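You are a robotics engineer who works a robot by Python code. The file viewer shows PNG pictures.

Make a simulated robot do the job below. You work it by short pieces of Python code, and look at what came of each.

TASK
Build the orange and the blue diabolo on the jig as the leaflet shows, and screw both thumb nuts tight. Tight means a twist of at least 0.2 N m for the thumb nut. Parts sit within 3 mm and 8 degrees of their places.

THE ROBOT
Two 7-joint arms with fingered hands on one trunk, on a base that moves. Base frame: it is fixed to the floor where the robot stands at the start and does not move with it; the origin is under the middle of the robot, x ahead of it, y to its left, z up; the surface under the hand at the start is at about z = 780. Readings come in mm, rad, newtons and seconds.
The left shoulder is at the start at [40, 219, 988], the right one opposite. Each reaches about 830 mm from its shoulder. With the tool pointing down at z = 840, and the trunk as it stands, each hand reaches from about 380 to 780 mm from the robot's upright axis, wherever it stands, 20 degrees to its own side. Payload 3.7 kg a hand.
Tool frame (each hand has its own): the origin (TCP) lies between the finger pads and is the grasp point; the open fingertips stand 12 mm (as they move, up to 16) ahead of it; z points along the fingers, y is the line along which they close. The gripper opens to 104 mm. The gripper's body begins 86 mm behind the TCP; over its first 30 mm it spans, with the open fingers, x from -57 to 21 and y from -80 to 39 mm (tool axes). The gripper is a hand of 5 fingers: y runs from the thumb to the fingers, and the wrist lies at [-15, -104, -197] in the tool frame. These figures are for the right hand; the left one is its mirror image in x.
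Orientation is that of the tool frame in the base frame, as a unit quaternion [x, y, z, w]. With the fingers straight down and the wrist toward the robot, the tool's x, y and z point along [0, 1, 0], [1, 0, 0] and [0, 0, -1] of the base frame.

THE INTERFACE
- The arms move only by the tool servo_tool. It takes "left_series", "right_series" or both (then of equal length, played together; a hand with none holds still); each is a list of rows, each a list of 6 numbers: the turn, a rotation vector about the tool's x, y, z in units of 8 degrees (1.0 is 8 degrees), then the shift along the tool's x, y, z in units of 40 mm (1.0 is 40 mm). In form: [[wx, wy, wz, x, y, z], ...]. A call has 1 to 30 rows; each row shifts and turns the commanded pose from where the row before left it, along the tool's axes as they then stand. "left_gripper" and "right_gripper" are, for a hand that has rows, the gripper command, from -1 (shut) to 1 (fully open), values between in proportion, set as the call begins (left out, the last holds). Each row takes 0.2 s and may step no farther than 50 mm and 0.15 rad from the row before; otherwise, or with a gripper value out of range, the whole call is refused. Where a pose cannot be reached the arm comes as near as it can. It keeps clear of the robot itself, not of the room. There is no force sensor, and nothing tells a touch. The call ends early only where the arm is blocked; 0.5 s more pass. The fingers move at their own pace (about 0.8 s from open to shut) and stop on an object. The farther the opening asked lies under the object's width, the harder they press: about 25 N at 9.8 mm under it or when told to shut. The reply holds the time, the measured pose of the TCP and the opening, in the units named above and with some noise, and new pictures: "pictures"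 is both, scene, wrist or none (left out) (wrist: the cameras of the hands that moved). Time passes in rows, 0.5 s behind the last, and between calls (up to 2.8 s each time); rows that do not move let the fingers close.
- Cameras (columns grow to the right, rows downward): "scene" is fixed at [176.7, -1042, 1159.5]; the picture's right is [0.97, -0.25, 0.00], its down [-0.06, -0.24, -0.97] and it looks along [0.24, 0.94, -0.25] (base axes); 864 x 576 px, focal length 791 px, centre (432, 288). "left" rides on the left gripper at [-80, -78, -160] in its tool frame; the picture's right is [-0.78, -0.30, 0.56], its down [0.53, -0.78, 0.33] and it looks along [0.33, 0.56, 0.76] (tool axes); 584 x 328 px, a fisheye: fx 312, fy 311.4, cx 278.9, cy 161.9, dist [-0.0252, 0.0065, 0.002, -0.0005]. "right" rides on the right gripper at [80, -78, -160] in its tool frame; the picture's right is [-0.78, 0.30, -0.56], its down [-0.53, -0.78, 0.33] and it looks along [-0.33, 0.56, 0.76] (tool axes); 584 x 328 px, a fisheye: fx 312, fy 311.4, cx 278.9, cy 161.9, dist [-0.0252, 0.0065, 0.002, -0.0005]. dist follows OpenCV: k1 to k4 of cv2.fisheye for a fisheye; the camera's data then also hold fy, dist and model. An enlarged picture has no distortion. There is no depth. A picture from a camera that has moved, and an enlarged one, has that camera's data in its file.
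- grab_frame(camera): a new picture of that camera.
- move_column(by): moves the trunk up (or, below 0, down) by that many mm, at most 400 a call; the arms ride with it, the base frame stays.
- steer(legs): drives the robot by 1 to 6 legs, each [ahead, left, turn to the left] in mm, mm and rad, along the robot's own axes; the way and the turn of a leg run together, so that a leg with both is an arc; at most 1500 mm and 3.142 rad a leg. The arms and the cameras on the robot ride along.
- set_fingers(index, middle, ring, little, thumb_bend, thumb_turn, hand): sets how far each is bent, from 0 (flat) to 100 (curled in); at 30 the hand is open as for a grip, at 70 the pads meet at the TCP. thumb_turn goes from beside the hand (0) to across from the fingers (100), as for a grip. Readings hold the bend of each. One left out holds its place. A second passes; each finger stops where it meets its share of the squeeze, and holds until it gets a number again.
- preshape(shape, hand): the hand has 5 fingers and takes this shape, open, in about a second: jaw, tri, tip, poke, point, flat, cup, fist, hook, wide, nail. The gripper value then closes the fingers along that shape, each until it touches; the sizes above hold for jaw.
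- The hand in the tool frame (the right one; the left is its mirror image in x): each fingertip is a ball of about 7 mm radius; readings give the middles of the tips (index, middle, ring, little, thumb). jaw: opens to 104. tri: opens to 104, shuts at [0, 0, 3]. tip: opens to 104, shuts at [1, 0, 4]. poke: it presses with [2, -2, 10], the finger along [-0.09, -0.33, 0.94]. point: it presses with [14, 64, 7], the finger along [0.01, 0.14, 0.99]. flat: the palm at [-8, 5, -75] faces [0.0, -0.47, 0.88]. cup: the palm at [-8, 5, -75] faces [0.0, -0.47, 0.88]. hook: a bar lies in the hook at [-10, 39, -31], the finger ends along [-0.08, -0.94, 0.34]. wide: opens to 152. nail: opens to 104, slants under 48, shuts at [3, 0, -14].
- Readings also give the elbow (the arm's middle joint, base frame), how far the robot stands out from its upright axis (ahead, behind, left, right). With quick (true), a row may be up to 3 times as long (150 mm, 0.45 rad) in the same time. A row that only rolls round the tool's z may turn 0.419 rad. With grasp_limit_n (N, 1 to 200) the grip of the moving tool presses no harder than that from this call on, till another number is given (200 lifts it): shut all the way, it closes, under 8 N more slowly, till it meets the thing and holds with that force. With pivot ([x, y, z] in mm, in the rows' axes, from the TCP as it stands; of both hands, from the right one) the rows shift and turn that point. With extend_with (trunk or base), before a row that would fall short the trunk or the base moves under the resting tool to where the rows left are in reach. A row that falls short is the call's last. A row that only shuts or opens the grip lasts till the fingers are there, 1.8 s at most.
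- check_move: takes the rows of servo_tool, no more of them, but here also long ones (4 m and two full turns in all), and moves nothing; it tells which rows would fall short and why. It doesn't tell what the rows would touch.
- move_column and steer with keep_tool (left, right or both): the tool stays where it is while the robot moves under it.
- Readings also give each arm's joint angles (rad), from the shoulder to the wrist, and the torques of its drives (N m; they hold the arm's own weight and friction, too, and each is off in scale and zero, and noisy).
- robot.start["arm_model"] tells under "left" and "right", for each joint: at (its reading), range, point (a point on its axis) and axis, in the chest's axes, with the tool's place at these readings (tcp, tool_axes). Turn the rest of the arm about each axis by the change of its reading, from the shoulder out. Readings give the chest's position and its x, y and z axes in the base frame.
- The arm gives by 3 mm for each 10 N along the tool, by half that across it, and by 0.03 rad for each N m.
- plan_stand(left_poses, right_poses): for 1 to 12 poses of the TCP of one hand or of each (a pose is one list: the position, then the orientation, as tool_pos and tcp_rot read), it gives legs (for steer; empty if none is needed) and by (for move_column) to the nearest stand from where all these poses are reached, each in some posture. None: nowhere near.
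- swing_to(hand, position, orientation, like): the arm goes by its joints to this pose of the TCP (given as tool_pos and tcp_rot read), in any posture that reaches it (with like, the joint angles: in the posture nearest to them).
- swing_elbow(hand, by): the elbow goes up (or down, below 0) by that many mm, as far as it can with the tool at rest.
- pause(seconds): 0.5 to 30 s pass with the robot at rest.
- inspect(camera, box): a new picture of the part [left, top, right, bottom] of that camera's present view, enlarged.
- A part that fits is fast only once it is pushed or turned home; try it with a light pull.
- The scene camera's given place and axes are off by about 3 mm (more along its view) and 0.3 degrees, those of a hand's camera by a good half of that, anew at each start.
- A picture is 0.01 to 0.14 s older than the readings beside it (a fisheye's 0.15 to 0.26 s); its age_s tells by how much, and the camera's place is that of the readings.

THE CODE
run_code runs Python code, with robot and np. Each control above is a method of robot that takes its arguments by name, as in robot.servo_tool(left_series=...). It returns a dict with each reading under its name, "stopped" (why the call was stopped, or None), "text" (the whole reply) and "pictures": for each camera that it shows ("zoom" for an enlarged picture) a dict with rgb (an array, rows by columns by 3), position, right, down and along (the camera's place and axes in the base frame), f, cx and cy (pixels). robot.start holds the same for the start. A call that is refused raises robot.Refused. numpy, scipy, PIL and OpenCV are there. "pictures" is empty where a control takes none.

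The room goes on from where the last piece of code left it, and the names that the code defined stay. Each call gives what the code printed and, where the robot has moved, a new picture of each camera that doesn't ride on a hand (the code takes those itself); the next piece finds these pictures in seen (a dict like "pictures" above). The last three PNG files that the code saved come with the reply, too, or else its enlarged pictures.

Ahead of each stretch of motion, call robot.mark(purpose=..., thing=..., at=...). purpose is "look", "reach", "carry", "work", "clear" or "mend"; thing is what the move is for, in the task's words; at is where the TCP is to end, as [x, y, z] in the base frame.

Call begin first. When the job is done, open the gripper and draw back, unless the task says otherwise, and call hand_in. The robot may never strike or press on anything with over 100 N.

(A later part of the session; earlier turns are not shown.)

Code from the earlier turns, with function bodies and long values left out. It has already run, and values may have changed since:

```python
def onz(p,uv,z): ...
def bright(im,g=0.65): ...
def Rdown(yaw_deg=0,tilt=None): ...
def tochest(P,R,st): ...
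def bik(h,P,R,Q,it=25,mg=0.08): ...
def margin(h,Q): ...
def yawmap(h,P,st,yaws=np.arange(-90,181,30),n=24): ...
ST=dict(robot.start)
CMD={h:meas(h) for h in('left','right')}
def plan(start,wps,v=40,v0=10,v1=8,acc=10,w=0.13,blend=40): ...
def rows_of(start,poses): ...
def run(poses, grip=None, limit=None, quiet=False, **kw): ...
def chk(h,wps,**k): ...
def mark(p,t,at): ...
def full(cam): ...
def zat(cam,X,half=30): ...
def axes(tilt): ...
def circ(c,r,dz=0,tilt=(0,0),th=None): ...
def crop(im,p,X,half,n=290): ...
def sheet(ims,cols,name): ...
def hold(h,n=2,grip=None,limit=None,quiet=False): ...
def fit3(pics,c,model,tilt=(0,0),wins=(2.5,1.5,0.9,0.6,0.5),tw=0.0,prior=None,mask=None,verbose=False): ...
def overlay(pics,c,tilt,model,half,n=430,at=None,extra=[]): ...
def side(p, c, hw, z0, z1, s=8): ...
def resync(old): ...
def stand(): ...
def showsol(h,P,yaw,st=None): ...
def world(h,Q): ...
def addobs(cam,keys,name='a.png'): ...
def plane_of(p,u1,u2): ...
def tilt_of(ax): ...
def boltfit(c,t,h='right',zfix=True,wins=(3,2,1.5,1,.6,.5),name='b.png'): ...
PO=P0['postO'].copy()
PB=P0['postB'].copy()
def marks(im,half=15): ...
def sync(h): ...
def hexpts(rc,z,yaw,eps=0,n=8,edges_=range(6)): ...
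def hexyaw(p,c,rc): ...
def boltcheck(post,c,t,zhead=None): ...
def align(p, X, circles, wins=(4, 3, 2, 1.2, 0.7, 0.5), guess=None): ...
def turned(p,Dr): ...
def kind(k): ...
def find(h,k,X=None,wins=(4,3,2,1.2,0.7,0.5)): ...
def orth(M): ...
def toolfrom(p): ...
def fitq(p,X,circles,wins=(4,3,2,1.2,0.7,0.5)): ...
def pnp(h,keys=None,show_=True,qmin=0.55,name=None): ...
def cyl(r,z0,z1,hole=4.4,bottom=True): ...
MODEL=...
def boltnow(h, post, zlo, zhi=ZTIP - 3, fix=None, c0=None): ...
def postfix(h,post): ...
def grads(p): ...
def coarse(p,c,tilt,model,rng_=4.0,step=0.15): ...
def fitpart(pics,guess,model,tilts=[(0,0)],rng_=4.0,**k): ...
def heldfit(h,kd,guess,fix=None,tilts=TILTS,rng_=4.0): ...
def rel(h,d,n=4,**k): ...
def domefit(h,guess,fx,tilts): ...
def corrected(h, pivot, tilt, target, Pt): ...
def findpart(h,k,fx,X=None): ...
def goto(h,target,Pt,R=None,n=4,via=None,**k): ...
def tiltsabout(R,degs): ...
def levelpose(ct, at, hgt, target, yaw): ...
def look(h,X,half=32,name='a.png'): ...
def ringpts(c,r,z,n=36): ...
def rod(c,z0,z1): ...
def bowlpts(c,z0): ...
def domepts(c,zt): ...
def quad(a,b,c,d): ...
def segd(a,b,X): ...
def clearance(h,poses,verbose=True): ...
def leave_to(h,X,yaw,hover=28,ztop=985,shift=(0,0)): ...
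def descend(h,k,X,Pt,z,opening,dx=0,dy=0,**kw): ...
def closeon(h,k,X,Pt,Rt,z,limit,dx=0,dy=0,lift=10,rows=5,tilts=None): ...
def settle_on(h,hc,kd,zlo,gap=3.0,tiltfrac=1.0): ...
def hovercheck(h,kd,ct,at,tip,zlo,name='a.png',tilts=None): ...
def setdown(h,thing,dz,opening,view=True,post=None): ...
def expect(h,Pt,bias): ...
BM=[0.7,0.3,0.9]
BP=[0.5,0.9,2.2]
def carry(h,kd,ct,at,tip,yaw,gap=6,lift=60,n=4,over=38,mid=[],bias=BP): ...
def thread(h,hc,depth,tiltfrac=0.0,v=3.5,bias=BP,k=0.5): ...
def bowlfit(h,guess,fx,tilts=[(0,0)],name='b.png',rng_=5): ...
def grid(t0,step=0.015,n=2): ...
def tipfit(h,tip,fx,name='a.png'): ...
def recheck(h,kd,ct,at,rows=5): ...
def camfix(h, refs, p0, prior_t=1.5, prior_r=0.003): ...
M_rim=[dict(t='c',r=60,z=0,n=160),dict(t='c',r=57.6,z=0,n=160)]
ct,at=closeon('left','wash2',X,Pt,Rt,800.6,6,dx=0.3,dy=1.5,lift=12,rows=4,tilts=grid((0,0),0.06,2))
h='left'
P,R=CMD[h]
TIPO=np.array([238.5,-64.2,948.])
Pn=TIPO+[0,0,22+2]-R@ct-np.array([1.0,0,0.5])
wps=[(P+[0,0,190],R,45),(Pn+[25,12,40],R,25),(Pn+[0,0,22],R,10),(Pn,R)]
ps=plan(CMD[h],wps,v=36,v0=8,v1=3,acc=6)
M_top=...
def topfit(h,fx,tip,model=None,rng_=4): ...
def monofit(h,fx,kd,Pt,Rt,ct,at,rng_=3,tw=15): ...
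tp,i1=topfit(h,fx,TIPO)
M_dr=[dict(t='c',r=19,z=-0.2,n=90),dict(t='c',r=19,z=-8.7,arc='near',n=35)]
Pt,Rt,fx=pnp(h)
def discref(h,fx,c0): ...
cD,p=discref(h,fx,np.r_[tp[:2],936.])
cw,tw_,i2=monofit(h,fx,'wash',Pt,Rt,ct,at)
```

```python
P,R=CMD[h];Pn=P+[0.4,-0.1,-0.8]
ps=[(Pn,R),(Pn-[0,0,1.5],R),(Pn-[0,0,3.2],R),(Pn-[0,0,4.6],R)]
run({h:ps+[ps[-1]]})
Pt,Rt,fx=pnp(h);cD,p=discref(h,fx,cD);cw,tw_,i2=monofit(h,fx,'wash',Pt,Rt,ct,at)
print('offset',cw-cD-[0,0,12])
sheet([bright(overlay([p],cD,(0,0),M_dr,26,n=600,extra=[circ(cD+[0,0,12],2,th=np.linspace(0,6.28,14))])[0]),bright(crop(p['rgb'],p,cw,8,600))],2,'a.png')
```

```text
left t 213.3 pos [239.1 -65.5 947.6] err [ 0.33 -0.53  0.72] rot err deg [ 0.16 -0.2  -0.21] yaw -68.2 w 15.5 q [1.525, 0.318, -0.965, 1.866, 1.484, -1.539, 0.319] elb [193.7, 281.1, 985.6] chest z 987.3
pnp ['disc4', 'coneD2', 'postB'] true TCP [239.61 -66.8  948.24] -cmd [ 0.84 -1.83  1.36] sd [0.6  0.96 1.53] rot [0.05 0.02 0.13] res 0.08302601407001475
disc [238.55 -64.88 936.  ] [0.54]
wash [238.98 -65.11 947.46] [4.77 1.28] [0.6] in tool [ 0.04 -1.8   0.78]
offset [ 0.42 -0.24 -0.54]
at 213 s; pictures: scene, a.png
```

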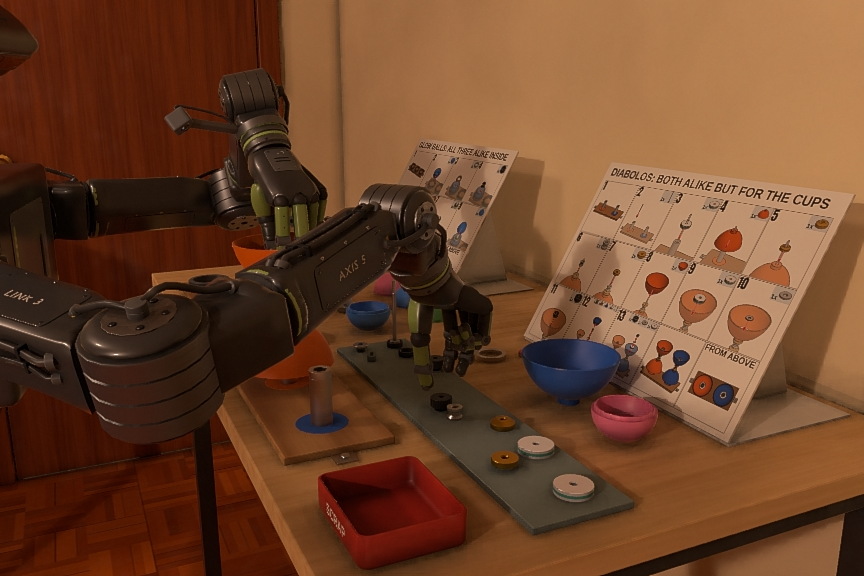

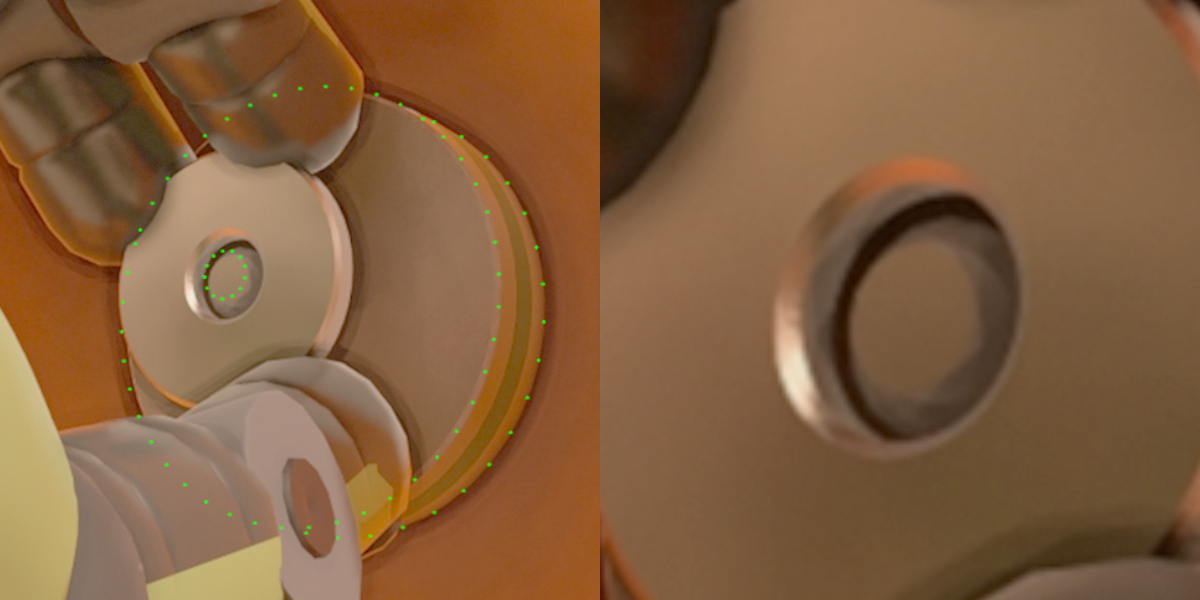

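```python
np.set_printoptions(precision=2,suppress=True,linewidth=200)
st=stand();print(st)
yaws=np.arange(-135,181,15)
print(yaws)
for dy in (0,-60,-120):
    s2=(st[0],st[1]+dy,st[2],st[3]);print('dy',dy)
    for hh,P in (('left',np.r_[PB[:2],885]),('left',np.r_[PB[:2],950]),('left',np.r_[PB[:2],1020]),('left',[242,136,843]),('left',[402,46,875]),('left',[349.7,35.9,800]),('right',np.r_[PB[:2],885]),('right',np.r_[PB[:2],955]),('right',np.r_[PO[:2],955]),('right',[402,46,875])):
        m,Q=yawmap(hh,np.array(P,float),s2,yaws,n=16);print(hh[0],np.round(P).astype(int),' '.join('%3d'%(100*x) if x>0 else '  .' for x in m))
```

```text
(-152.2, -21.1, np.float64(0.057295779513082325), 0.2999999999999545)
[-135 -120 -105  -90  -75  -60  -45  -30  -15    0   15   30   45   60   75   90  105  120  135  150  165  180]
dy 0
l [ 265 -206  885]   8  25  32  38  41  39  20  30  21  15   .   .   .   .   .   .   .   .   .   .   .   .
l [ 265 -206  950]   .  19  24  36  40  38  29  26  22  14   .   .   .   .   .   .   .   .   .   .   .   .
l [ 265 -206 1020]   .  11  23  27  33  27  34  24  14  10   .   .   .   .   .   .   .   .   .   .   .   .
l [242 136 843]   8  37  46  56  45  34  25  17  13  11   8   8   8   8  10   .   .   .   .   .   .   .
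l [402  46 875]   .  11  32  42  79  87  63  60  61  55  66  18  11  28   .  11   .   .   .   .   .   .
l [350  36 800]  11  22  66  66  55  79  69  63  60  30  42  47   9  42   8   8   .   .   .   .   .   .
r [ 265 -206  885]   .   .   .   8   8  11  10  11  23  22  24  30  38  48  36  63  35  43  11   8   .   .
r [ 265 -206  955]   .   8   .   8   8   8  27   9  34  33  35  34  49  58  63  52  21  19   9   .   .   .
r [239 -64 955]   .   8   8   8   8   8   8  12   8   8  38  32  43  50  59  47  38  29  39   8   .   .
r [402  46 875]   .   .   .   .   .   .   8   9  39  39  55  60  60  62  57  48  36   .   .   .   .   .
dy -60
l [ 265 -206  885]  28  36  51  58  60  56  56  47  31  32  14   8   8   .   .   .   .   .   .   .   .   .
l [ 265 -206  950]  13  38  46  54  58  57  51  47  42  12   8   8   8   .   .   .   .   .   .   .   .   .
l [ 265 -206 1020]  19  34  44  46  45  50  46  28  30  21  20  15   .   .   .   .   .   .   .   .   .   .
l [242 136 843]  16  15  44  34  50  39  29  20  13  10  10  13   8  11   8   8   .   .   .   .   .   .
l [402  46 875]   .   8  19  45  60  56  86  56  59  29  32  27   8   .   .   8   .   .   .   .   .   .
l [350  36 800]  38  49  44  62  56  77  66  58  54  27  19  33   8   8   9   8   8   .   .   .   .   .
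r [ 265 -206  885]   .   .   .   8   8   8   8   8  13  26  26  23  37  46  56  49  54  20  26   8   .   .
r [ 265 -206  955]   .   8   8   8   8   8   8   8  11  15  22  36  44  56  66  40  46  33   8   .   .   .
r [239 -64 955]   .   .   .   .   8   8   8   8  24  53  13  27  51  57  62  55  54  41  27  19   8   .
r [402  46 875]   .   .   .   .   .   .   .   .  18  26  36  38  33  42  38  30   .   .   .   .   .   .
dy -120
l [ 265 -206  885]  31  62  66  76  74  65  60  27  54  15  36  28  19  13   8   .   .   .   .   .   .   .
l [ 265 -206  950]  26  48  67  59  77  74  69  27  41  11  26   8   8   8   .   .   .   .   .   .   .   .
l [ 265 -206 1020]  21  35  49  45  72  65  51  53  58  36  22   8   8   .   .   .   .   .   .   .   .   .
l [242 136 843]  23  40  21  55  38  48  37  27  19  13  11  12  17  22  17   8  10   .   .   .   .   .
l [402  46 875]   .  10  16  36  44  78  54  60  78  48  57  36  30  32   .   .   .   .   .   .   .   .
l [350  36 800]  12  32  47  67  72  78  67  58  52  48  48   8  22  31  34   .   9   .   .   .   .   .
r [ 265 -206  885]   .   .   .   8   8   8   8   8   8  21  31  34  39  47  58  65  51  51   8   8   .   .
r [ 265 -206  955]   .   8   .   8   8   8   8   8   8  35  24  42  45  58  42  33  52  24   8   8   .   .
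r [239 -64 955]   .   .   .   .   8   8   9   8   8  19  23  38  34  68  76  47  68  54  26   8   .   .
r [402  46 875]   .   .   .   .   .   .   .   .   .   .  12  21  25  24  15   .   .   .   .   .   .   .
at 213 s; pictures: none, as the robot has not moved
```

```python
h='left';P,R=CMD[h]
run({h:[(P-[0,0,1.8],R)]},quiet=True)
mark('clear','washer',P+[0,0,55])
hold(h,2,grip=28)
Pt,Rt,fx=pnp(h);cD,p=discref(h,fx,cD)
sheet([bright(crop(p['rgb'],p,cD+[0,0,5],28,600))],1,'a.png');print(ST['left_fingertips'])
```

```text
left t 215.3 pos [239.4 -64.5 946.8] err [0.63 0.47 1.72] rot err deg [ 0.16 -0.2  -0.21] yaw -68.2 w 28.4 q [1.522, 0.321, -0.967, 1.869, 1.48, -1.538, 0.319] elb [191.6, 282.9, 983.6] chest z 987.3
pnp ['disc4', 'coneD2', 'postB'] true TCP [239.08 -65.56 946.41] -cmd [ 0.31 -0.58  1.33] sd [0.61 0.97 1.52] rot [ 0.03 -0.01  0.11] res 0.06216155576458959
disc [239.08 -65.32 936.  ] [0.61]
[[-9.0, 21.1, 3.5], [9.1, 20.6, 4.1], [25.5, -6.5, -56.6], [36.4, -8.0, -62.5], [0.2, -21.8, 2.8]]
at 215 s; pictures: scene, a.png
```

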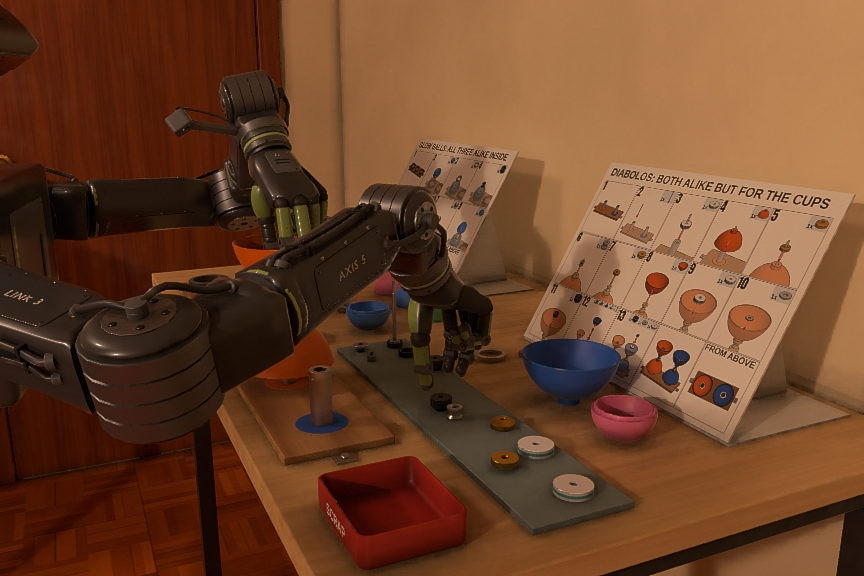

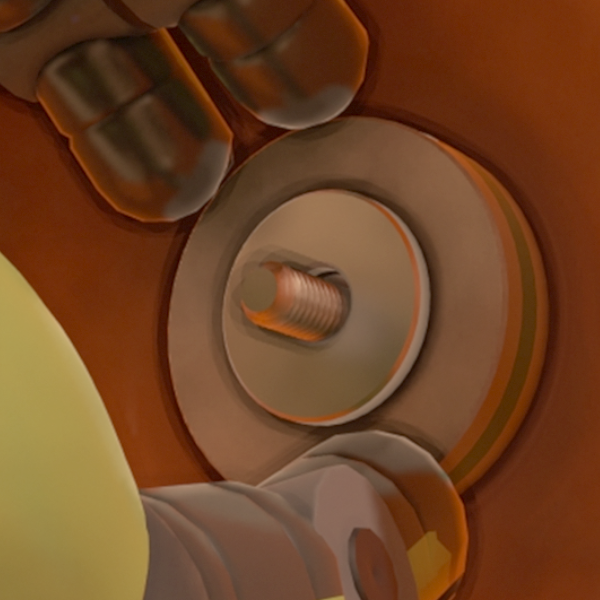

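```python
h='left';P,R=CMD[h];Rn=Rdown(-80);XD=np.array([241.6,136.4,842.8])
wps=[(P+[0,0,62],R,18),(np.r_[XD[:2]+[0,-30],1005],Rn,50),(XD+[0,0,70],Rn,20),(XD+[0,0,42],Rn)]
ps=plan(CMD[h],wps,v=40,v0=6,v1=5,acc=8);print(len(ps),chk(h,wps)[:40]);clearance(h,ps[5:]);print([p[0].round().tolist() for p in ps])
mark('clear','washer',XD+[0,0,42])
run({h:ps})
h='right'
Pt,Rt,fx=pnp(h)
X,ims=findpart(h,'nut2',fx)
sheet(ims+[side(zat('scene',X,30),X,20,782,822,10)],3,'a.png')
print('in tool',Rt.T@(X-Pt),ST[h+'_fingertips'])
```

```text
14 every row is in reach
left fingertips at
clearance [(('base', 'cupBd'), 121), (('base', 'bowlO'), 122), (('base', 'boltO'), 175), (('elbow', 'cupBd'), 181)] elbow [ 90. 433. 916.] q [ 1.16  0.87 -0.7   1.99  1.77 -1.57 -0.33]
[[239.0, -65.0, 951.0], [239.0, -65.0, 963.0], [239.0, -65.0, 983.0], [239.0, -55.0, 1006.0], [240.0, -21.0, 1007.0], [240.0, 16.0, 1006.0], [241.0, 52.0, 1006.0], [241.0, 87.0, 1000.0], [242.0, 114.0, 976.0], [242.0, 126.0, 945.0], [242.0, 134.0, 920.0], [242.0, 136.0, 901.0], [242.0, 136.0, 889.0], [242.0, 136.0, 885.0]]
left t 219.2 pos [242.4 135.4 885. ] err [ 0.8 -1.   0.2] rot err deg [ 0.24 -0.09 -0.02] yaw -80.0 w 27.6 q [1.143, 0.855, -0.674, 1.993, 1.759, -1.587, -0.325] elb [91.2, 428.7, 912.0] chest z 989.0
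pnp ['nut1', 'nut2'] true TCP [ 407.18 -197.71  835.95] -cmd [0.63 1.05 1.55] sd [0.47 0.24 0.73] rot [-0.08  0.01  0.16] res 0.04725721364479796
nut2 two-view [ 406.47 -198.8   804.73] [-0.14  0.22] [0.67, 0.59, 0.15] hand only [ 406.83 -198.82  804.4 ] [0.62] vs map [ 0.29 -0.06]
in tool [-0.52 -0.95 31.55] [[8.4, 29.0, 4.2], [-9.2, 29.1, 4.4], [-25.0, -7.0, -56.2], [-36.9, -8.0, -61.7], [-0.4, -30.6, 3.0]]
at 219 s; pictures: scene, a.png
```

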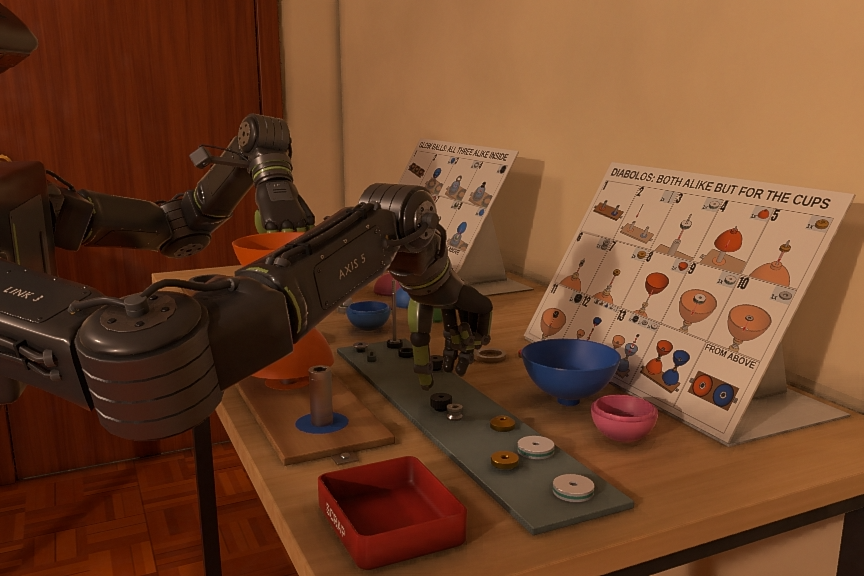

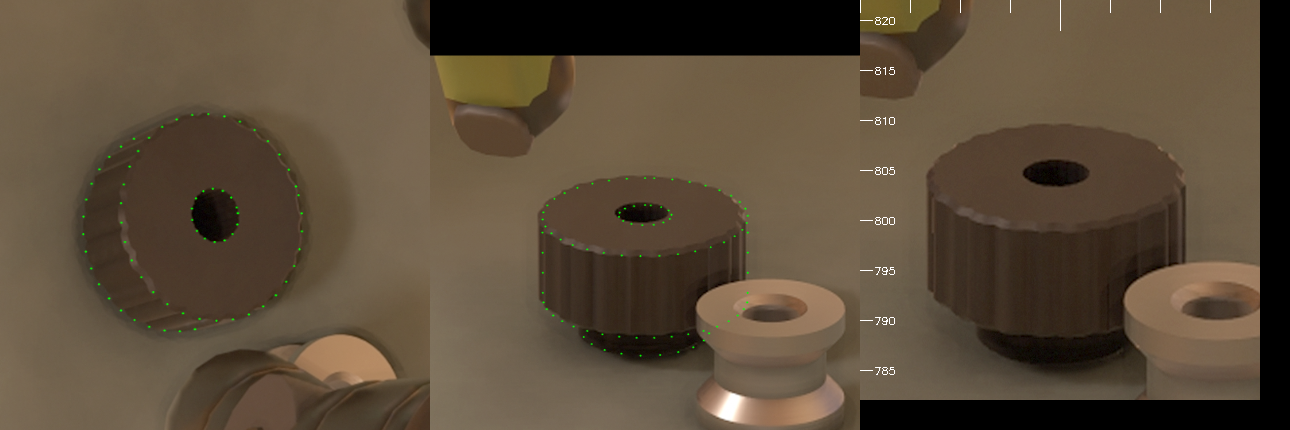

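```python
h='right';X=np.array([406.6,-198.8,804.5]);mark('reach','thumb nut',[406.6,-198.8,802])
Pe=expect(h,Pt,BM)
X,Pt,Rt=descend(h,'nut2',X,Pe,802.0,35,dx=0.3,dy=1.3)
```

```text
right t 221.5 pos [ 405.9 -196.9  800.9] err [-0.79  1.41  0.06] rot err deg [-0.1   0.05  0.2 ] yaw 42.2 w 34.5 q [1.356, 0.822, -1.225, 1.606, 1.421, -1.115, 0.009] elb [112.4, -460.9, 946.7] chest z 989.0
pnp ['nut1', 'nut2'] true TCP [ 406.94 -197.28  802.04] -cmd [0.25 1.03 1.2 ] sd [0.5  0.19 0.67] rot [-0.07  0.01  0.11] res 0.03512285409773597
nut2 two-view [ 406.63 -198.75  804.67] [0.34 0.67] [0.67, 0.54, 0.16] hand only [ 406.91 -198.76  804.4 ] [0.67] vs map [0.37 0.01]
in tool [-1.08 -1.02 -2.35] [[8.3, 23.8, 3.2], [-9.2, 23.9, 3.8], [-25.0, -7.7, -55.0], [-36.9, -8.0, -61.7], [-0.1, -24.4, 3.4]]
at 222 s; pictures: scene, b.png
```

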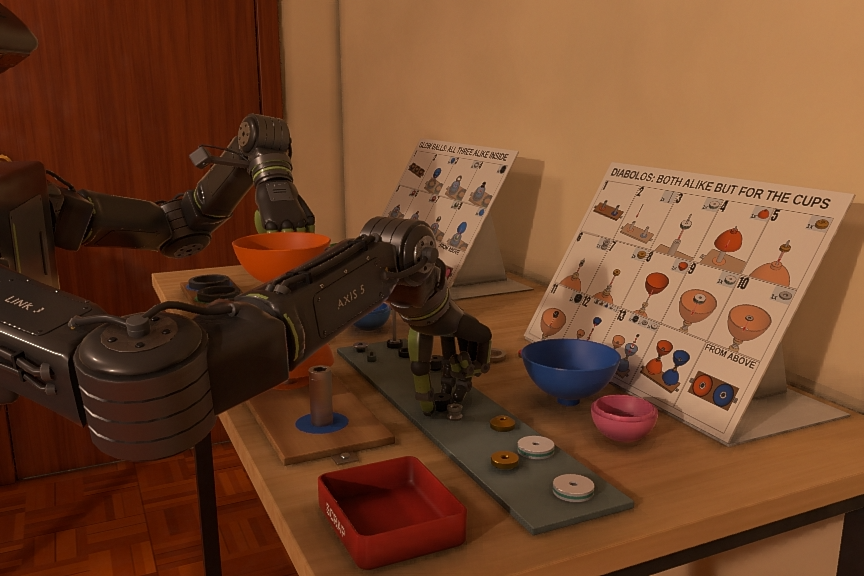

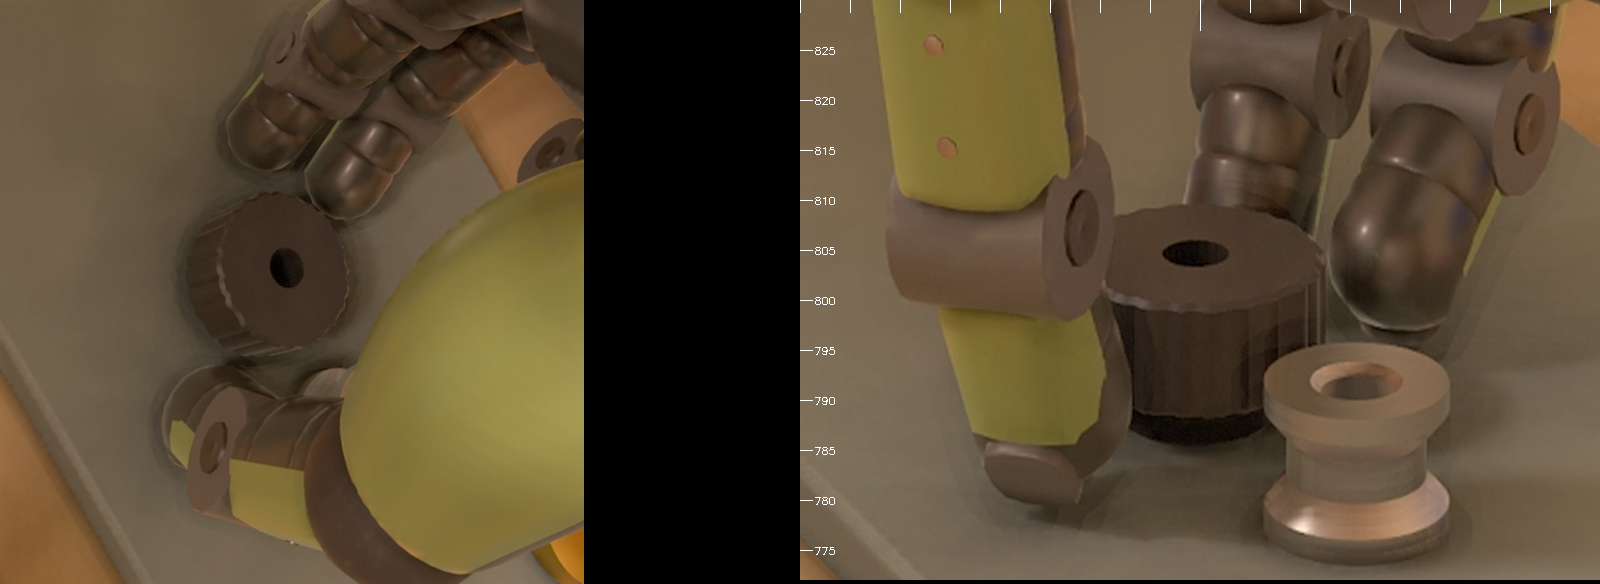

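```python
mark('carry','thumb nut',TIPO+[0,0,14])
ct,at=closeon('right','nut2',X,Pt,Rt,802.0,10,dx=0.6,dy=1.2,lift=12,rows=4,tilts=grid((0,0),0.04,2))
```

```text
right t 223.5 pos [ 405.9 -196.9  801.1] err [-0.79  1.41  0.26] rot err deg [-0.1   0.05  0.2 ] yaw 42.2 w 18.0 q [1.356, 0.822, -1.225, 1.606, 1.421, -1.117, 0.009] elb [110.7, -460.6, 947.2] chest z 989.0
[[8.6, 15.3, 4.7], [-7.9, 15.0, 4.3], [-24.7, -5.3, -64.1], [-35.7, -6.7, -68.7], [0.1, -17.9, 2.8]]
right t 225.0 pos [ 405.8 -198.4  813. ] err [-0.89 -0.09  0.16] rot err deg [-0.1   0.05  0.2 ] yaw 42.2 w 18.3 q [1.375, 0.82, -1.215, 1.604, 1.431, -1.14, 0.012] elb [113.2, -461.0, 952.4] chest z 989.0
[[8.6, 15.3, 4.7], [-8.6, 14.9, 3.9], [-24.5, -5.4, -64.7], [-36.0, -6.5, -70.3], [0.1, -17.9, 2.8]]
pnp ['nut1'] true TCP [ 406.   -197.43  813.71] -cmd [-0.69  0.88  0.87] sd [1.23 1.09 1.4 ] rot [ 0.03 -0.01 -0.01] res 0.00675528591224861
nut2 [ 405.94 -199.39  816.03] [-1.13 -0.17] [0.5, 0.43, 0.08] in tool [-1.42 -1.36 -2.31] axis in tool [0.84 0.63]
at 225 s; pictures: scene, a.png
```

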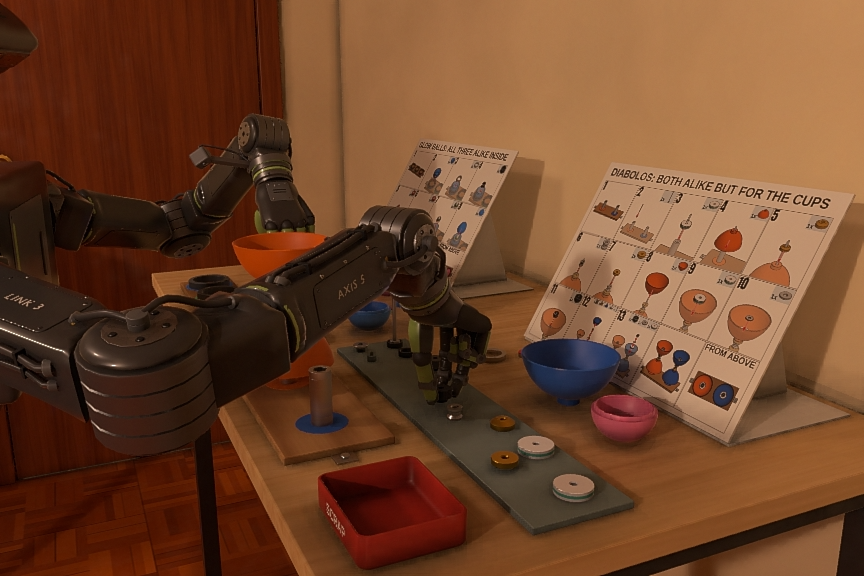

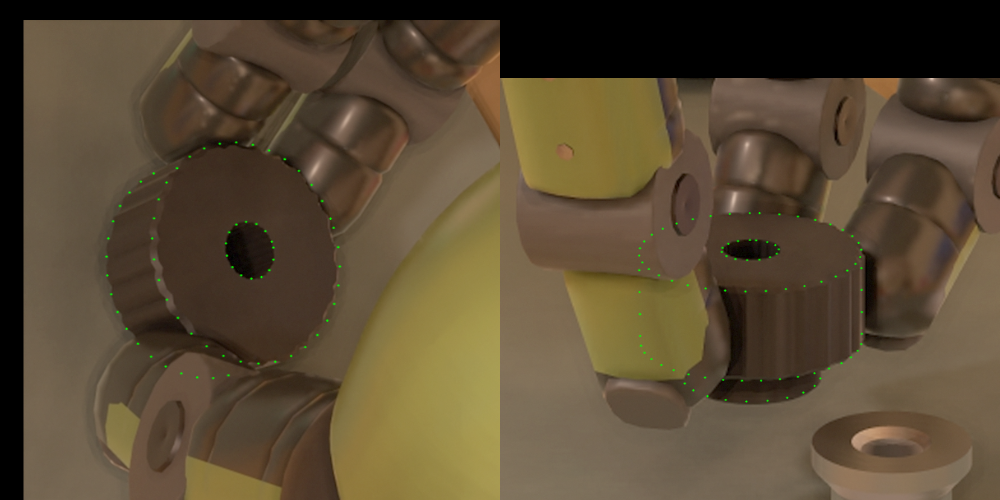

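```python
h='right';P,R=CMD[h];T0=np.array([238.5,-64.2,960.])
def rowsq(h,poses): return rows_of(CMD[h],poses)
for y0 in (120,135,150,165):
    ps=[(P+[0,0,100],Rdown(50)),(np.array([360,-160,1010.]),Rdown(70)),(T0+[0,0,50],Rdown(100)),(T0+[0,0,30],Rdown((100+y0)/2)),(T0,Rdown(y0))]+[(T0,Rdown(y)) for y in np.arange(y0-10,-61,-10)]
    try:
        r=robot.check_move(right_series=rows_of(CMD[h],ps[:30]));print(y0,len(ps),r['text'][:700])
    except Exception as e: print(y0,e)
```

```text
120 23 every row is in reach
right fingertips at the last pose, as now bent (base frame): [[254.0, -73.0, 956.0], [238.0, -82.0, 956.0], [214.0, -72.0, 1025.0], [204.0, -77.0, 1030.0], [229.0, -49.0, 957.0]]
135 24 every row is in reach
right fingertips at the last pose, as now bent (base frame): [[254.0, -71.0, 956.0], [240.0, -82.0, 956.0], [215.0, -74.0, 1025.0], [206.0, -80.0, 1030.0], [228.0, -49.0, 957.0]]
150 26 every row is in reach
right fingertips at the last pose, as now bent (base frame): [[254.0, -73.0, 956.0], [238.0, -82.0, 956.0], [214.0, -72.0, 1025.0], [204.0, -77.0, 1030.0], [229.0, -49.0, 957.0]]
165 27 every row is in reach
right fingertips at the last pose, as now bent (base frame): [[254.0, -71.0, 956.0], [240.0, -82.0, 956.0], [215.0, -74.0, 1025.0], [206.0, -80.0, 1030.0], [228.0, -49.0, 957.0]]
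at 225 s; pictures: scene
```

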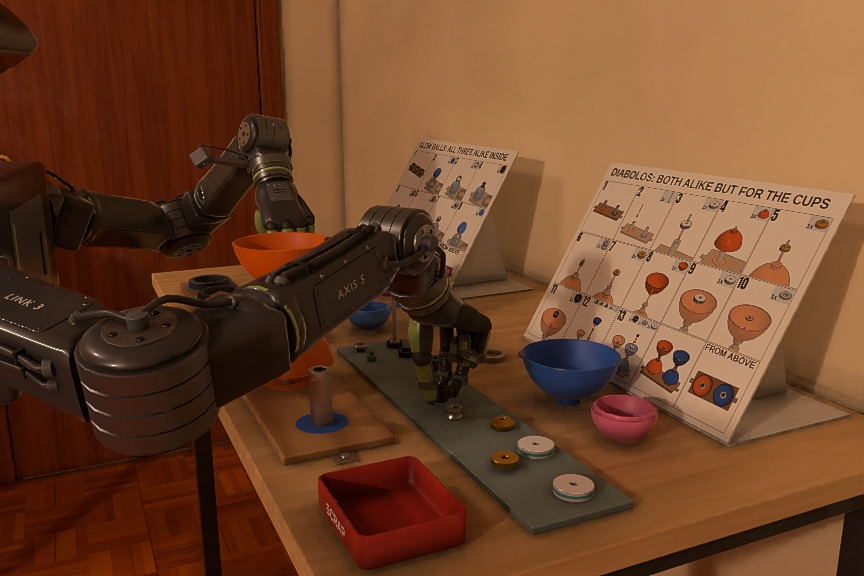

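```python
am=robot.start['arm_model']['right'];print([j['range'] for j in am['joints']] if 'joints' in am else am)
st=stand();q=np.array(ST['right_joint angles'])[None]
seq=plan(CMD[h],[(P+[0,0,100],Rdown(50)),(np.array([360,-160,1010.]),Rdown(70)),(T0+[0,0,50],Rdown(100)),(T0,Rdown(100))])
for Pp,Rr in seq:
    p,r=tochest(Pp,Rr,st);q,e,pts=bik(h,p[None],r[None],q,it=12,mg=0.02)
q100=q.copy()
for ys in (np.arange(100,200,10),np.arange(100,-80,-10)):
    q=q100.copy()
    for y in ys:
        p,r=tochest(T0,Rdown(y),st);q,e,pts=bik(h,p[None],r[None],q,it=25,mg=0.02)
        print(y,q[0],'e %.3f'%e[0],'m %.2f'%margin(h,q)[0],'elbow',(pts[0,3]+[st[0],st[1],987]).round())
```

```text
{'at': [0.07627, 2.1869, 0.46024, 1.96227, 1.99072, -1.213, 0.62605], 'range': [[-1.15192, 2.96706], [-0.40143, 2.56563], [-2.56563, 2.56563], [0.03491, 2.51327], [-2.86234, 2.86234], [-2.00713, 2.00713], [-3.00197, 3.00197]], 'point': [[39.0, -149.7, 0.8], [39.0, -218.2, 0.8], [34.8, -295.8, 55.7], [42.2, -471.8, 192.4], [124.5, -433.5, 223.0], [287.1, -324.2, 258.4], [320.3, -324.2, 214.5]], 'axis': [[0.0, -1.0, 0.001], [-0.997, -0.0001, -0.0772], [-0.0446, -0.8156, 0.5769], [-0.4993, 0.5183, 0.6943], [0.8168, 0.5489, 0.1776], [0.4675, -0.8101, 0.3538], [0.6027, -0.0007, -0.798]], 'slides': [False, False, False, False, False, False, False], 'tcp': [391.8, -309.3, 61.2], 'tool_axes': [[0.0002, 1.0, -0.0007], [1.0, -0.0002, 0.0011], [0.0011, -0.0007, -1.0]]}
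100 [ 1.58  0.56 -1.02  1.73  1.99 -1.54 -0.45] e 0.000 m 0.47 elbow [ 165. -391. 1002.]
110 [ 1.57  0.51 -1.01  1.66  2.05 -1.62 -0.62] e 0.000 m 0.39 elbow [ 173. -378.  999.]
120 [ 1.57  0.45 -1.01  1.58  2.1  -1.71 -0.78] e 0.000 m 0.30 elbow [ 180. -363.  999.]
130 [ 1.57  0.4  -1.    1.51  2.14 -1.8  -0.93] e 0.000 m 0.20 elbow [ 186. -346.  999.]
140 [ 1.58  0.34 -1.01  1.43  2.17 -1.9  -1.07] e 0.000 m 0.11 elbow [ 191. -329. 1001.]
150 [ 1.6   0.29 -1.03  1.37  2.2  -1.99 -1.22] e 0.000 m 0.02 elbow [ 195. -314. 1006.]
160 [ 1.71  0.29 -1.22  1.31  2.31 -1.99 -1.44] e 0.007 m 0.02 elbow [ 193. -310. 1037.]
170 [ 1.83  0.26 -1.42  1.27  2.43 -1.99 -1.68] e 0.014 m 0.02 elbow [ 187. -302. 1072.]
180 [ 1.96  0.22 -1.63  1.23  2.53 -1.99 -1.93] e 0.023 m 0.02 elbow [ 178. -287. 1106.]
190 [ 2.08  0.15 -1.83  1.21  2.61 -1.99 -2.2 ] e 0.032 m 0.02 elbow [ 166. -268. 1138.]
100 [ 1.58  0.56 -1.02  1.73  1.99 -1.54 -0.45] e 0.000 m 0.47 elbow [ 165. -391. 1002.]
90 [ 1.6   0.6  -1.04  1.81  1.92 -1.47 -0.27] e 0.000 m 0.53 elbow [ 158. -403. 1006.]
80 [ 1.63  0.63 -1.06  1.88  1.85 -1.42 -0.07] e 0.000 m 0.59 elbow [ 152. -413. 1013.]
70 [ 1.66  0.66 -1.09  1.95  1.76 -1.39  0.14] e 0.000 m 0.57 elbow [ 147. -419. 1021.]
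60 [ 1.7   0.67 -1.13  2.01  1.68 -1.39  0.36] e 0.000 m 0.51 elbow [ 143. -422. 1030.]
50 [ 1.74  0.67 -1.16  2.06  1.59 -1.41  0.58] e 0.000 m 0.46 elbow [ 142. -421. 1041.]
40 [ 1.79  0.65 -1.2   2.09  1.52 -1.45  0.79] e 0.000 m 0.42 elbow [ 142. -417. 1052.]
30 [ 1.83  0.62 -1.24  2.12  1.46 -1.52  1.  ] e 0.000 m 0.40 elbow [ 145. -408. 1064.]
20 [ 1.87  0.58 -1.27  2.13  1.43 -1.6   1.21] e 0.000 m 0.39 elbow [ 148. -397. 1076.]
10 [ 1.91  0.53 -1.31  2.12  1.41 -1.69  1.4 ] e 0.000 m 0.32 elbow [ 152. -383. 1088.]
0 [ 1.95  0.48 -1.34  2.1   1.42 -1.78  1.58] e 0.000 m 0.23 elbow [ 156. -367. 1099.]
-10 [ 1.97  0.42 -1.37  2.07  1.43 -1.87  1.76] e 0.000 m 0.14 elbow [ 159. -350. 1108.]
-20 [ 1.99  0.36 -1.4   2.03  1.47 -1.95  1.93] e 0.000 m 0.06 elbow [ 162. -332. 1116.]
-30 [ 2.04  0.31 -1.46  1.97  1.54 -1.99  2.09] e 0.000 m 0.02 elbow [ 160. -317. 1131.]
-40 [ 2.12  0.27 -1.55  1.91  1.63 -1.99  2.24] e 0.000 m 0.02 elbow [ 153. -302. 1150.]
-50 [ 2.18  0.22 -1.63  1.84  1.73 -1.99  2.38] e 0.000 m 0.02 elbow [ 146. -287. 1166.]
-60 [ 2.22  0.17 -1.7   1.76  1.83 -1.99  2.5 ] e 0.000 m 0.02 elbow [ 139. -272. 1178.]
-70 [ 2.26  0.12 -1.78  1.68  1.94 -1.99  2.61] e 0.000 m 0.02 elbow [ 134. -258. 1188.]
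at 225 s; pictures: none, as the robot has not moved
```

```python
h='right';P,R=CMD[h];Y0=135
Rn=Rdown(Y0);TIPO=np.array([238.7,-64.4,948.])
Pn=TIPO+[0,0,20+15.6]-Rn@ct-np.array(BP)
wps=[(P+[-4,4,110],Rdown(55),50),(np.r_[Pn[:2]+[80,-65],1018],Rdown(100),45),(Pn+[0,0,32],Rn,14),(Pn,Rn)]
ps=plan(CMD[h],wps,v=36,v0=8,v1=3,acc=6,w=0.14);print(len(ps),chk(h,wps)[:40]);cl=clearance(h,ps);print([p[0].round().tolist() for p in ps])
assert cl>20
run({h:ps+[ps[-1]]*3})
M_top2=[dict(t='c',r=2.0,z=0,n=24),dict(t='s',r=2.85,z0=-8,z1=-2,n=10),dict(t='c',r=11,z=-10.2,n=50),dict(t='c',r=19,z=-12.2,n=60)]
Pt,Rt,fx=pnp(h)
tp,i1=topfit(h,fx,TIPO,M_top2);cw,tw_,i2=monofit(h,fx,'nut',Pt,Rt,ct,at)
print('offset',cw-15.6*axes(tw_)[:,2]-tp,ST[h+'_fingertips'])
sheet([i1,i2,side(zat('scene',cw,30),cw,25,950,1000,10)],3,'a.png')
```

```text
20 every row is in reach
right fingertips a
clearance [(('cam', 'bowlO'), 56), (('stalk', 'bowlO'), 65), (('base', 'bowlO'), 81), (('cam', 'postB'), 105)] elbow [ 189. -335. 1014.] q [ 1.61  0.36 -0.99  1.44  2.18 -1.87 -0.98]
[[406.0, -198.0, 820.0], [406.0, -198.0, 834.0], [405.0, -197.0, 852.0], [404.0, -196.0, 877.0], [400.0, -192.0, 906.0], [390.0, -185.0, 930.0], [380.0, -177.0, 947.0], [366.0, -167.0, 963.0], [351.0, -156.0, 979.0], [337.0, -146.0, 995.0], [323.0, -135.0, 1005.0], [307.0, -122.0, 1013.0], [289.0, -108.0, 1015.0], [272.0, -94.0, 1014.0], [256.0, -81.0, 1013.0], [244.0, -72.0, 1011.0], [237.0, -66.0, 1004.0], [236.0, -65.0, 990.0], [236.0, -65.0, 982.0], [236.0, -65.0, 979.0]]
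right t 229.7 pos [236.6 -65.4 978.5] err [ 0.36 -0.06 -0.59] rot err deg [-0.04  0.11  0.03] yaw 135.0 w 18.3 q [1.653, 0.377, -1.051, 1.44, 2.218, -1.843, -1.002] elb [184.5, -339.5, 1022.3] chest z 988.4
pnp ['postB'] true TCP [235.21 -65.4  978.86] -cmd [-1.03 -0.06 -0.23] sd [0.89 0.71 1.98] rot [ 0.    0.06 -0.07] res 0.014255888303683406
tip [239.25 -65.01 948.  ] [0.44]
nut [237.13 -65.32 981.17] [ 0.42 -0.26] [0.56] in tool [-1.42 -1.29 -2.31]
offset [-2.04 -0.19 17.57] [[8.6, 15.3, 4.7], [-8.6, 14.9, 3.9], [-24.5, -5.4, -64.7], [-36.0, -6.5, -70.3], [0.1, -17.9, 2.8]]
at 230 s; pictures: scene, a.png
```

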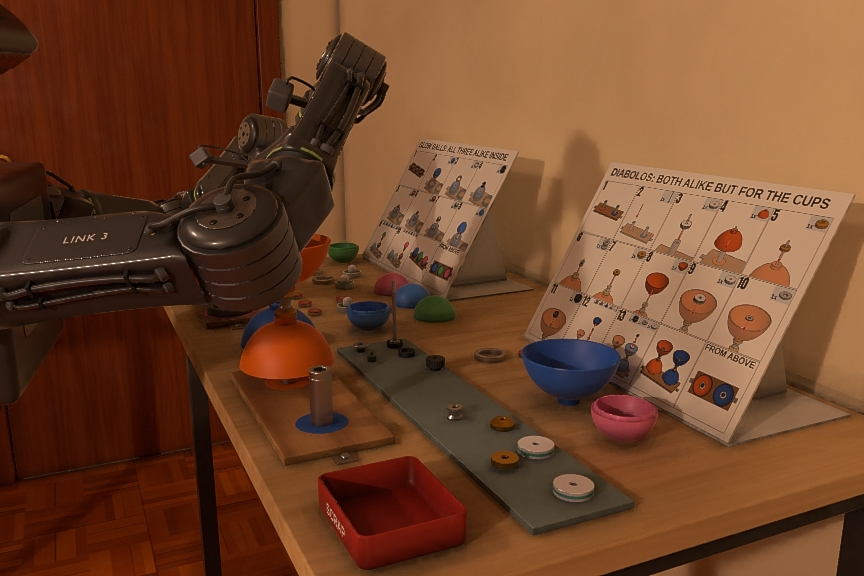

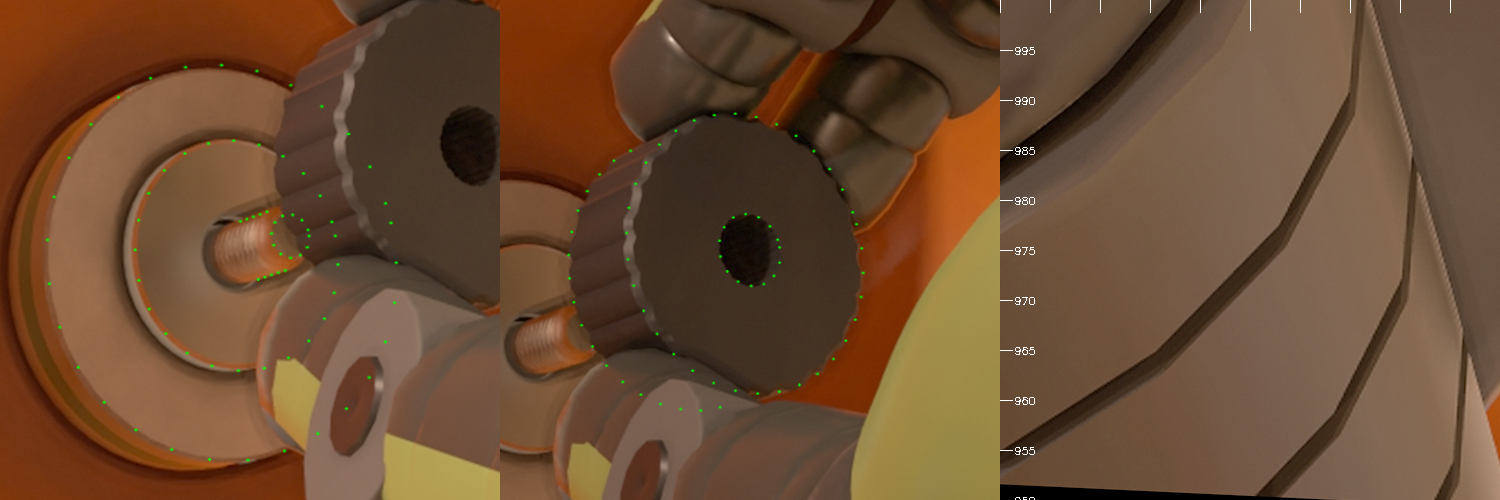

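```python
rel(h,[1.6,0.5,-15.3],n=3,v=8,v0=5,v1=3,acc=3)
M_dw=[dict(t='c',r=19,z=-0.2,n=70,arc=(-1.7,1.7)),dict(t='c',r=19,z=-8.7,arc='near',n=35),dict(t='c',r=11,z=1.8,n=30,arc=(-1.2,1.2))]
def stackref(h,fx,c0,model=M_dw):
    p=fx(zat(h,c0,30));u,s=coarse(p,c0,(0,0),model,3,0.1)
    c,t,q=fit3([p],onz(p,u,c0[2]),model,prior=[.02,.02,100,100,100],wins=(1.0,0.7,.5,.4));print('disc',c,q)
    return c,p
Pt,Rt,fx=pnp(h)
cD,p=stackref(h,fx,np.array([238.7,-64.4,936.]));cw,tw_,i2=monofit(h,fx,'nut',Pt,Rt,ct,at)
print('offset',cw-15.6*axes(tw_)[:,2]-cD-[0,0,12])
sheet([bright(overlay([p],cD,(0,0),M_dw,28,n=500)[0]),i2],2,'a.png')
```

```text
right t 231.2 pos [237.4 -66.5 963.1] err [-0.44 -1.66 -0.69] rot err deg [-0.04  0.11  0.03] yaw 135.0 w 18.3 q [1.62, 0.387, -1.056, 1.468, 2.197, -1.826, -1.012] elb [185.1, -342.3, 1012.8] chest z 988.4
pnp ['postB'] true TCP [235.94 -65.35 963.66] -cmd [-1.9  -0.5  -0.13] sd [0.85 0.66 1.98] rot [ 0.01  0.05 -0.06] res 0.012133315954564239
disc [239.52 -65.21 936.  ] [0.73]
nut [237.86 -65.4  965.96] [-0.88 -0.76] [0.57] in tool [-1.32 -1.39 -2.31]
offset [-1.46 -0.42  2.37]
at 231 s; pictures: scene, a.png
```

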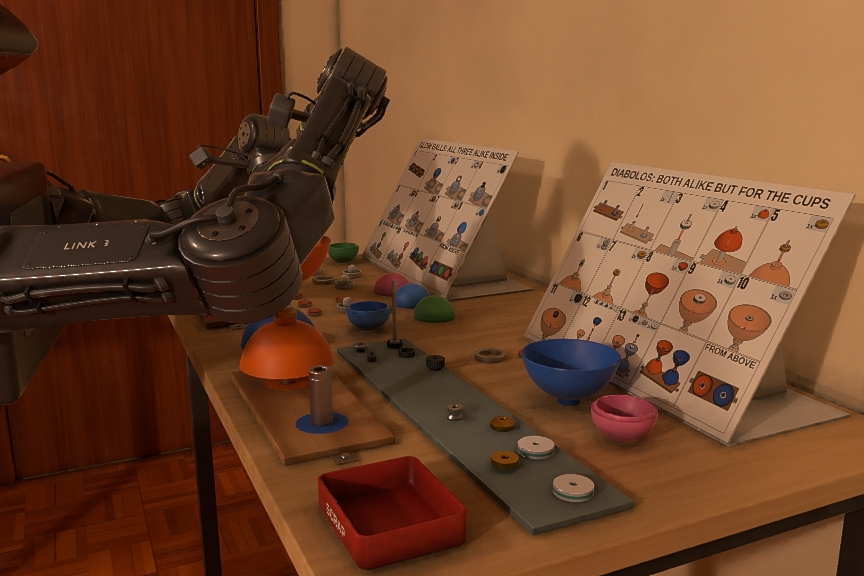

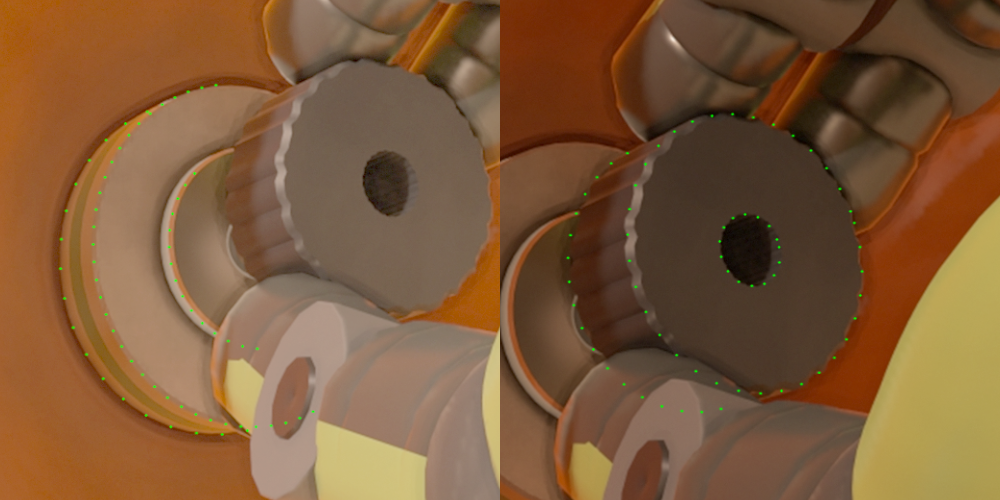

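```python
P,R=CMD[h];Pn=P+[1.6,0.7,-0.3]
ps=[(Pn,R),(Pn,R),(Pn-[0,0,1.2],R),(Pn-[0,0,2.6],R),(Pn-[0,0,3.8],R),(Pn-[0,0,4.7],R)]
run({h:ps+[ps[-1]]*2})
def nutstate(name='a.png',c0=np.array([238.7,-64.4,936.])):
    global Pt,Rt,fx,cD,cw,tw_
    Pt,Rt,fx=pnp(h)
    cD,p=stackref(h,fx,c0);cw,tw_,i2=monofit(h,fx,'nut',Pt,Rt,ct,at)
    print('offset',cw-15.6*axes(tw_)[:,2]-cD-[0,0,12],ST[h+'_fingertips'],ST[h+'_joint torques'])
    sheet([bright(overlay([p],cD,(0,0),M_dw,28,n=500)[0]),i2],2,name)
nutstate()
```

```text
right t 232.9 pos [239.4 -62.6 958.9] err [-0.04  1.54  0.11] rot err deg [-0.04  0.11  0.03] yaw 135.0 w 18.3 q [1.611, 0.382, -1.059, 1.463, 2.187, -1.822, -1.021] elb [185.0, -340.2, 1009.9] chest z 988.4
pnp ['postB'] true TCP [237.97 -63.4  958.92] -cmd [-1.47  0.74  0.14] sd [0.85 0.65 1.98] rot [-0.01  0.04 -0.06] res 0.010321590949175175
disc [239.47 -64.93 936.  ] [0.73]
nut [239.96 -63.31 961.23] [-1.06 -0.81] [0.54] in tool [-1.47 -1.34 -2.31]
offset [ 0.71  1.33 -2.36] [[8.6, 15.3, 4.7], [-8.6, 14.9, 3.9], [-24.5, -5.4, -64.7], [-36.0, -6.5, -70.3], [0.1, -17.9, 2.8]] [13.92, -0.65, 5.98, 0.06, 0.44, 0.32, 0.09]
at 233 s; pictures: scene, a.png
```

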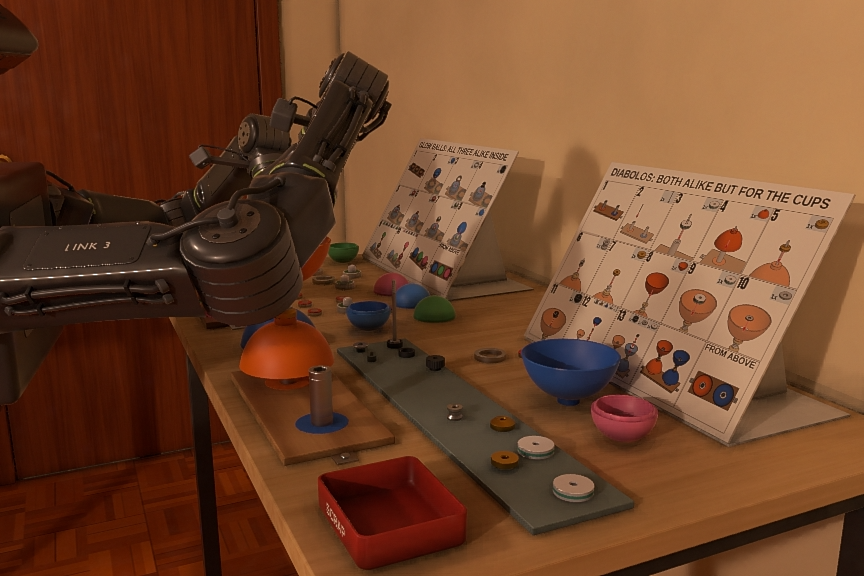

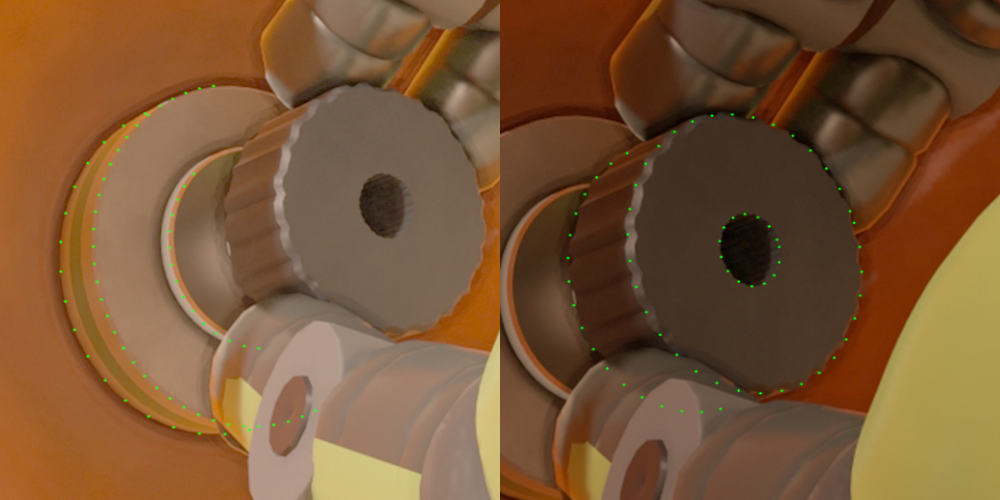

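```python
pa=fx(zat('right',np.array([238.6,-64.4,970.]),78))
for m in (M_rim,[M_rim[0]],[M_rim[1]]):
    r1,t1,q=fit3([pa],np.array([238.6,-64.4,975.5]),m,prior=[.02,.02,.02,30,30],wins=(2.5,1.5,1,.6,.5));print('rim',r1,np.degrees(t1),q)
p=fx(zat(h,cD,30))
c4,t4,q=fit3([p],cD,M_dw+[dict(t='c',r=19,z=-0.2,n=30,arc=(1.7,2.2))],prior=[.02,.02,.02,100,100],wins=(0.7,.5,.4));print('disc free z',c4,q)
r1,t1,q=fit3([pa],np.array([238.6,-64.4,975.5]),M_rim,prior=[.02,.02,.02,30,30],wins=(2.5,1.5,1,.6,.5))
sheet([bright(overlay([pa],r1,t1,M_rim,75,n=900)[0]),bright(full('right')['rgb'])],2,'a.png')
```

```text
rim [239.23 -65.05 975.19] [0.66 0.6 ] [0.33]
rim [239.86 -64.19 972.36] [ 0.92 -0.19] [0.36]
rim [239.7  -65.97 976.92] [-0.22  0.16] [0.65]
disc free z [239.41 -64.46 934.92] [0.62]
at 233 s; pictures: a.png
```

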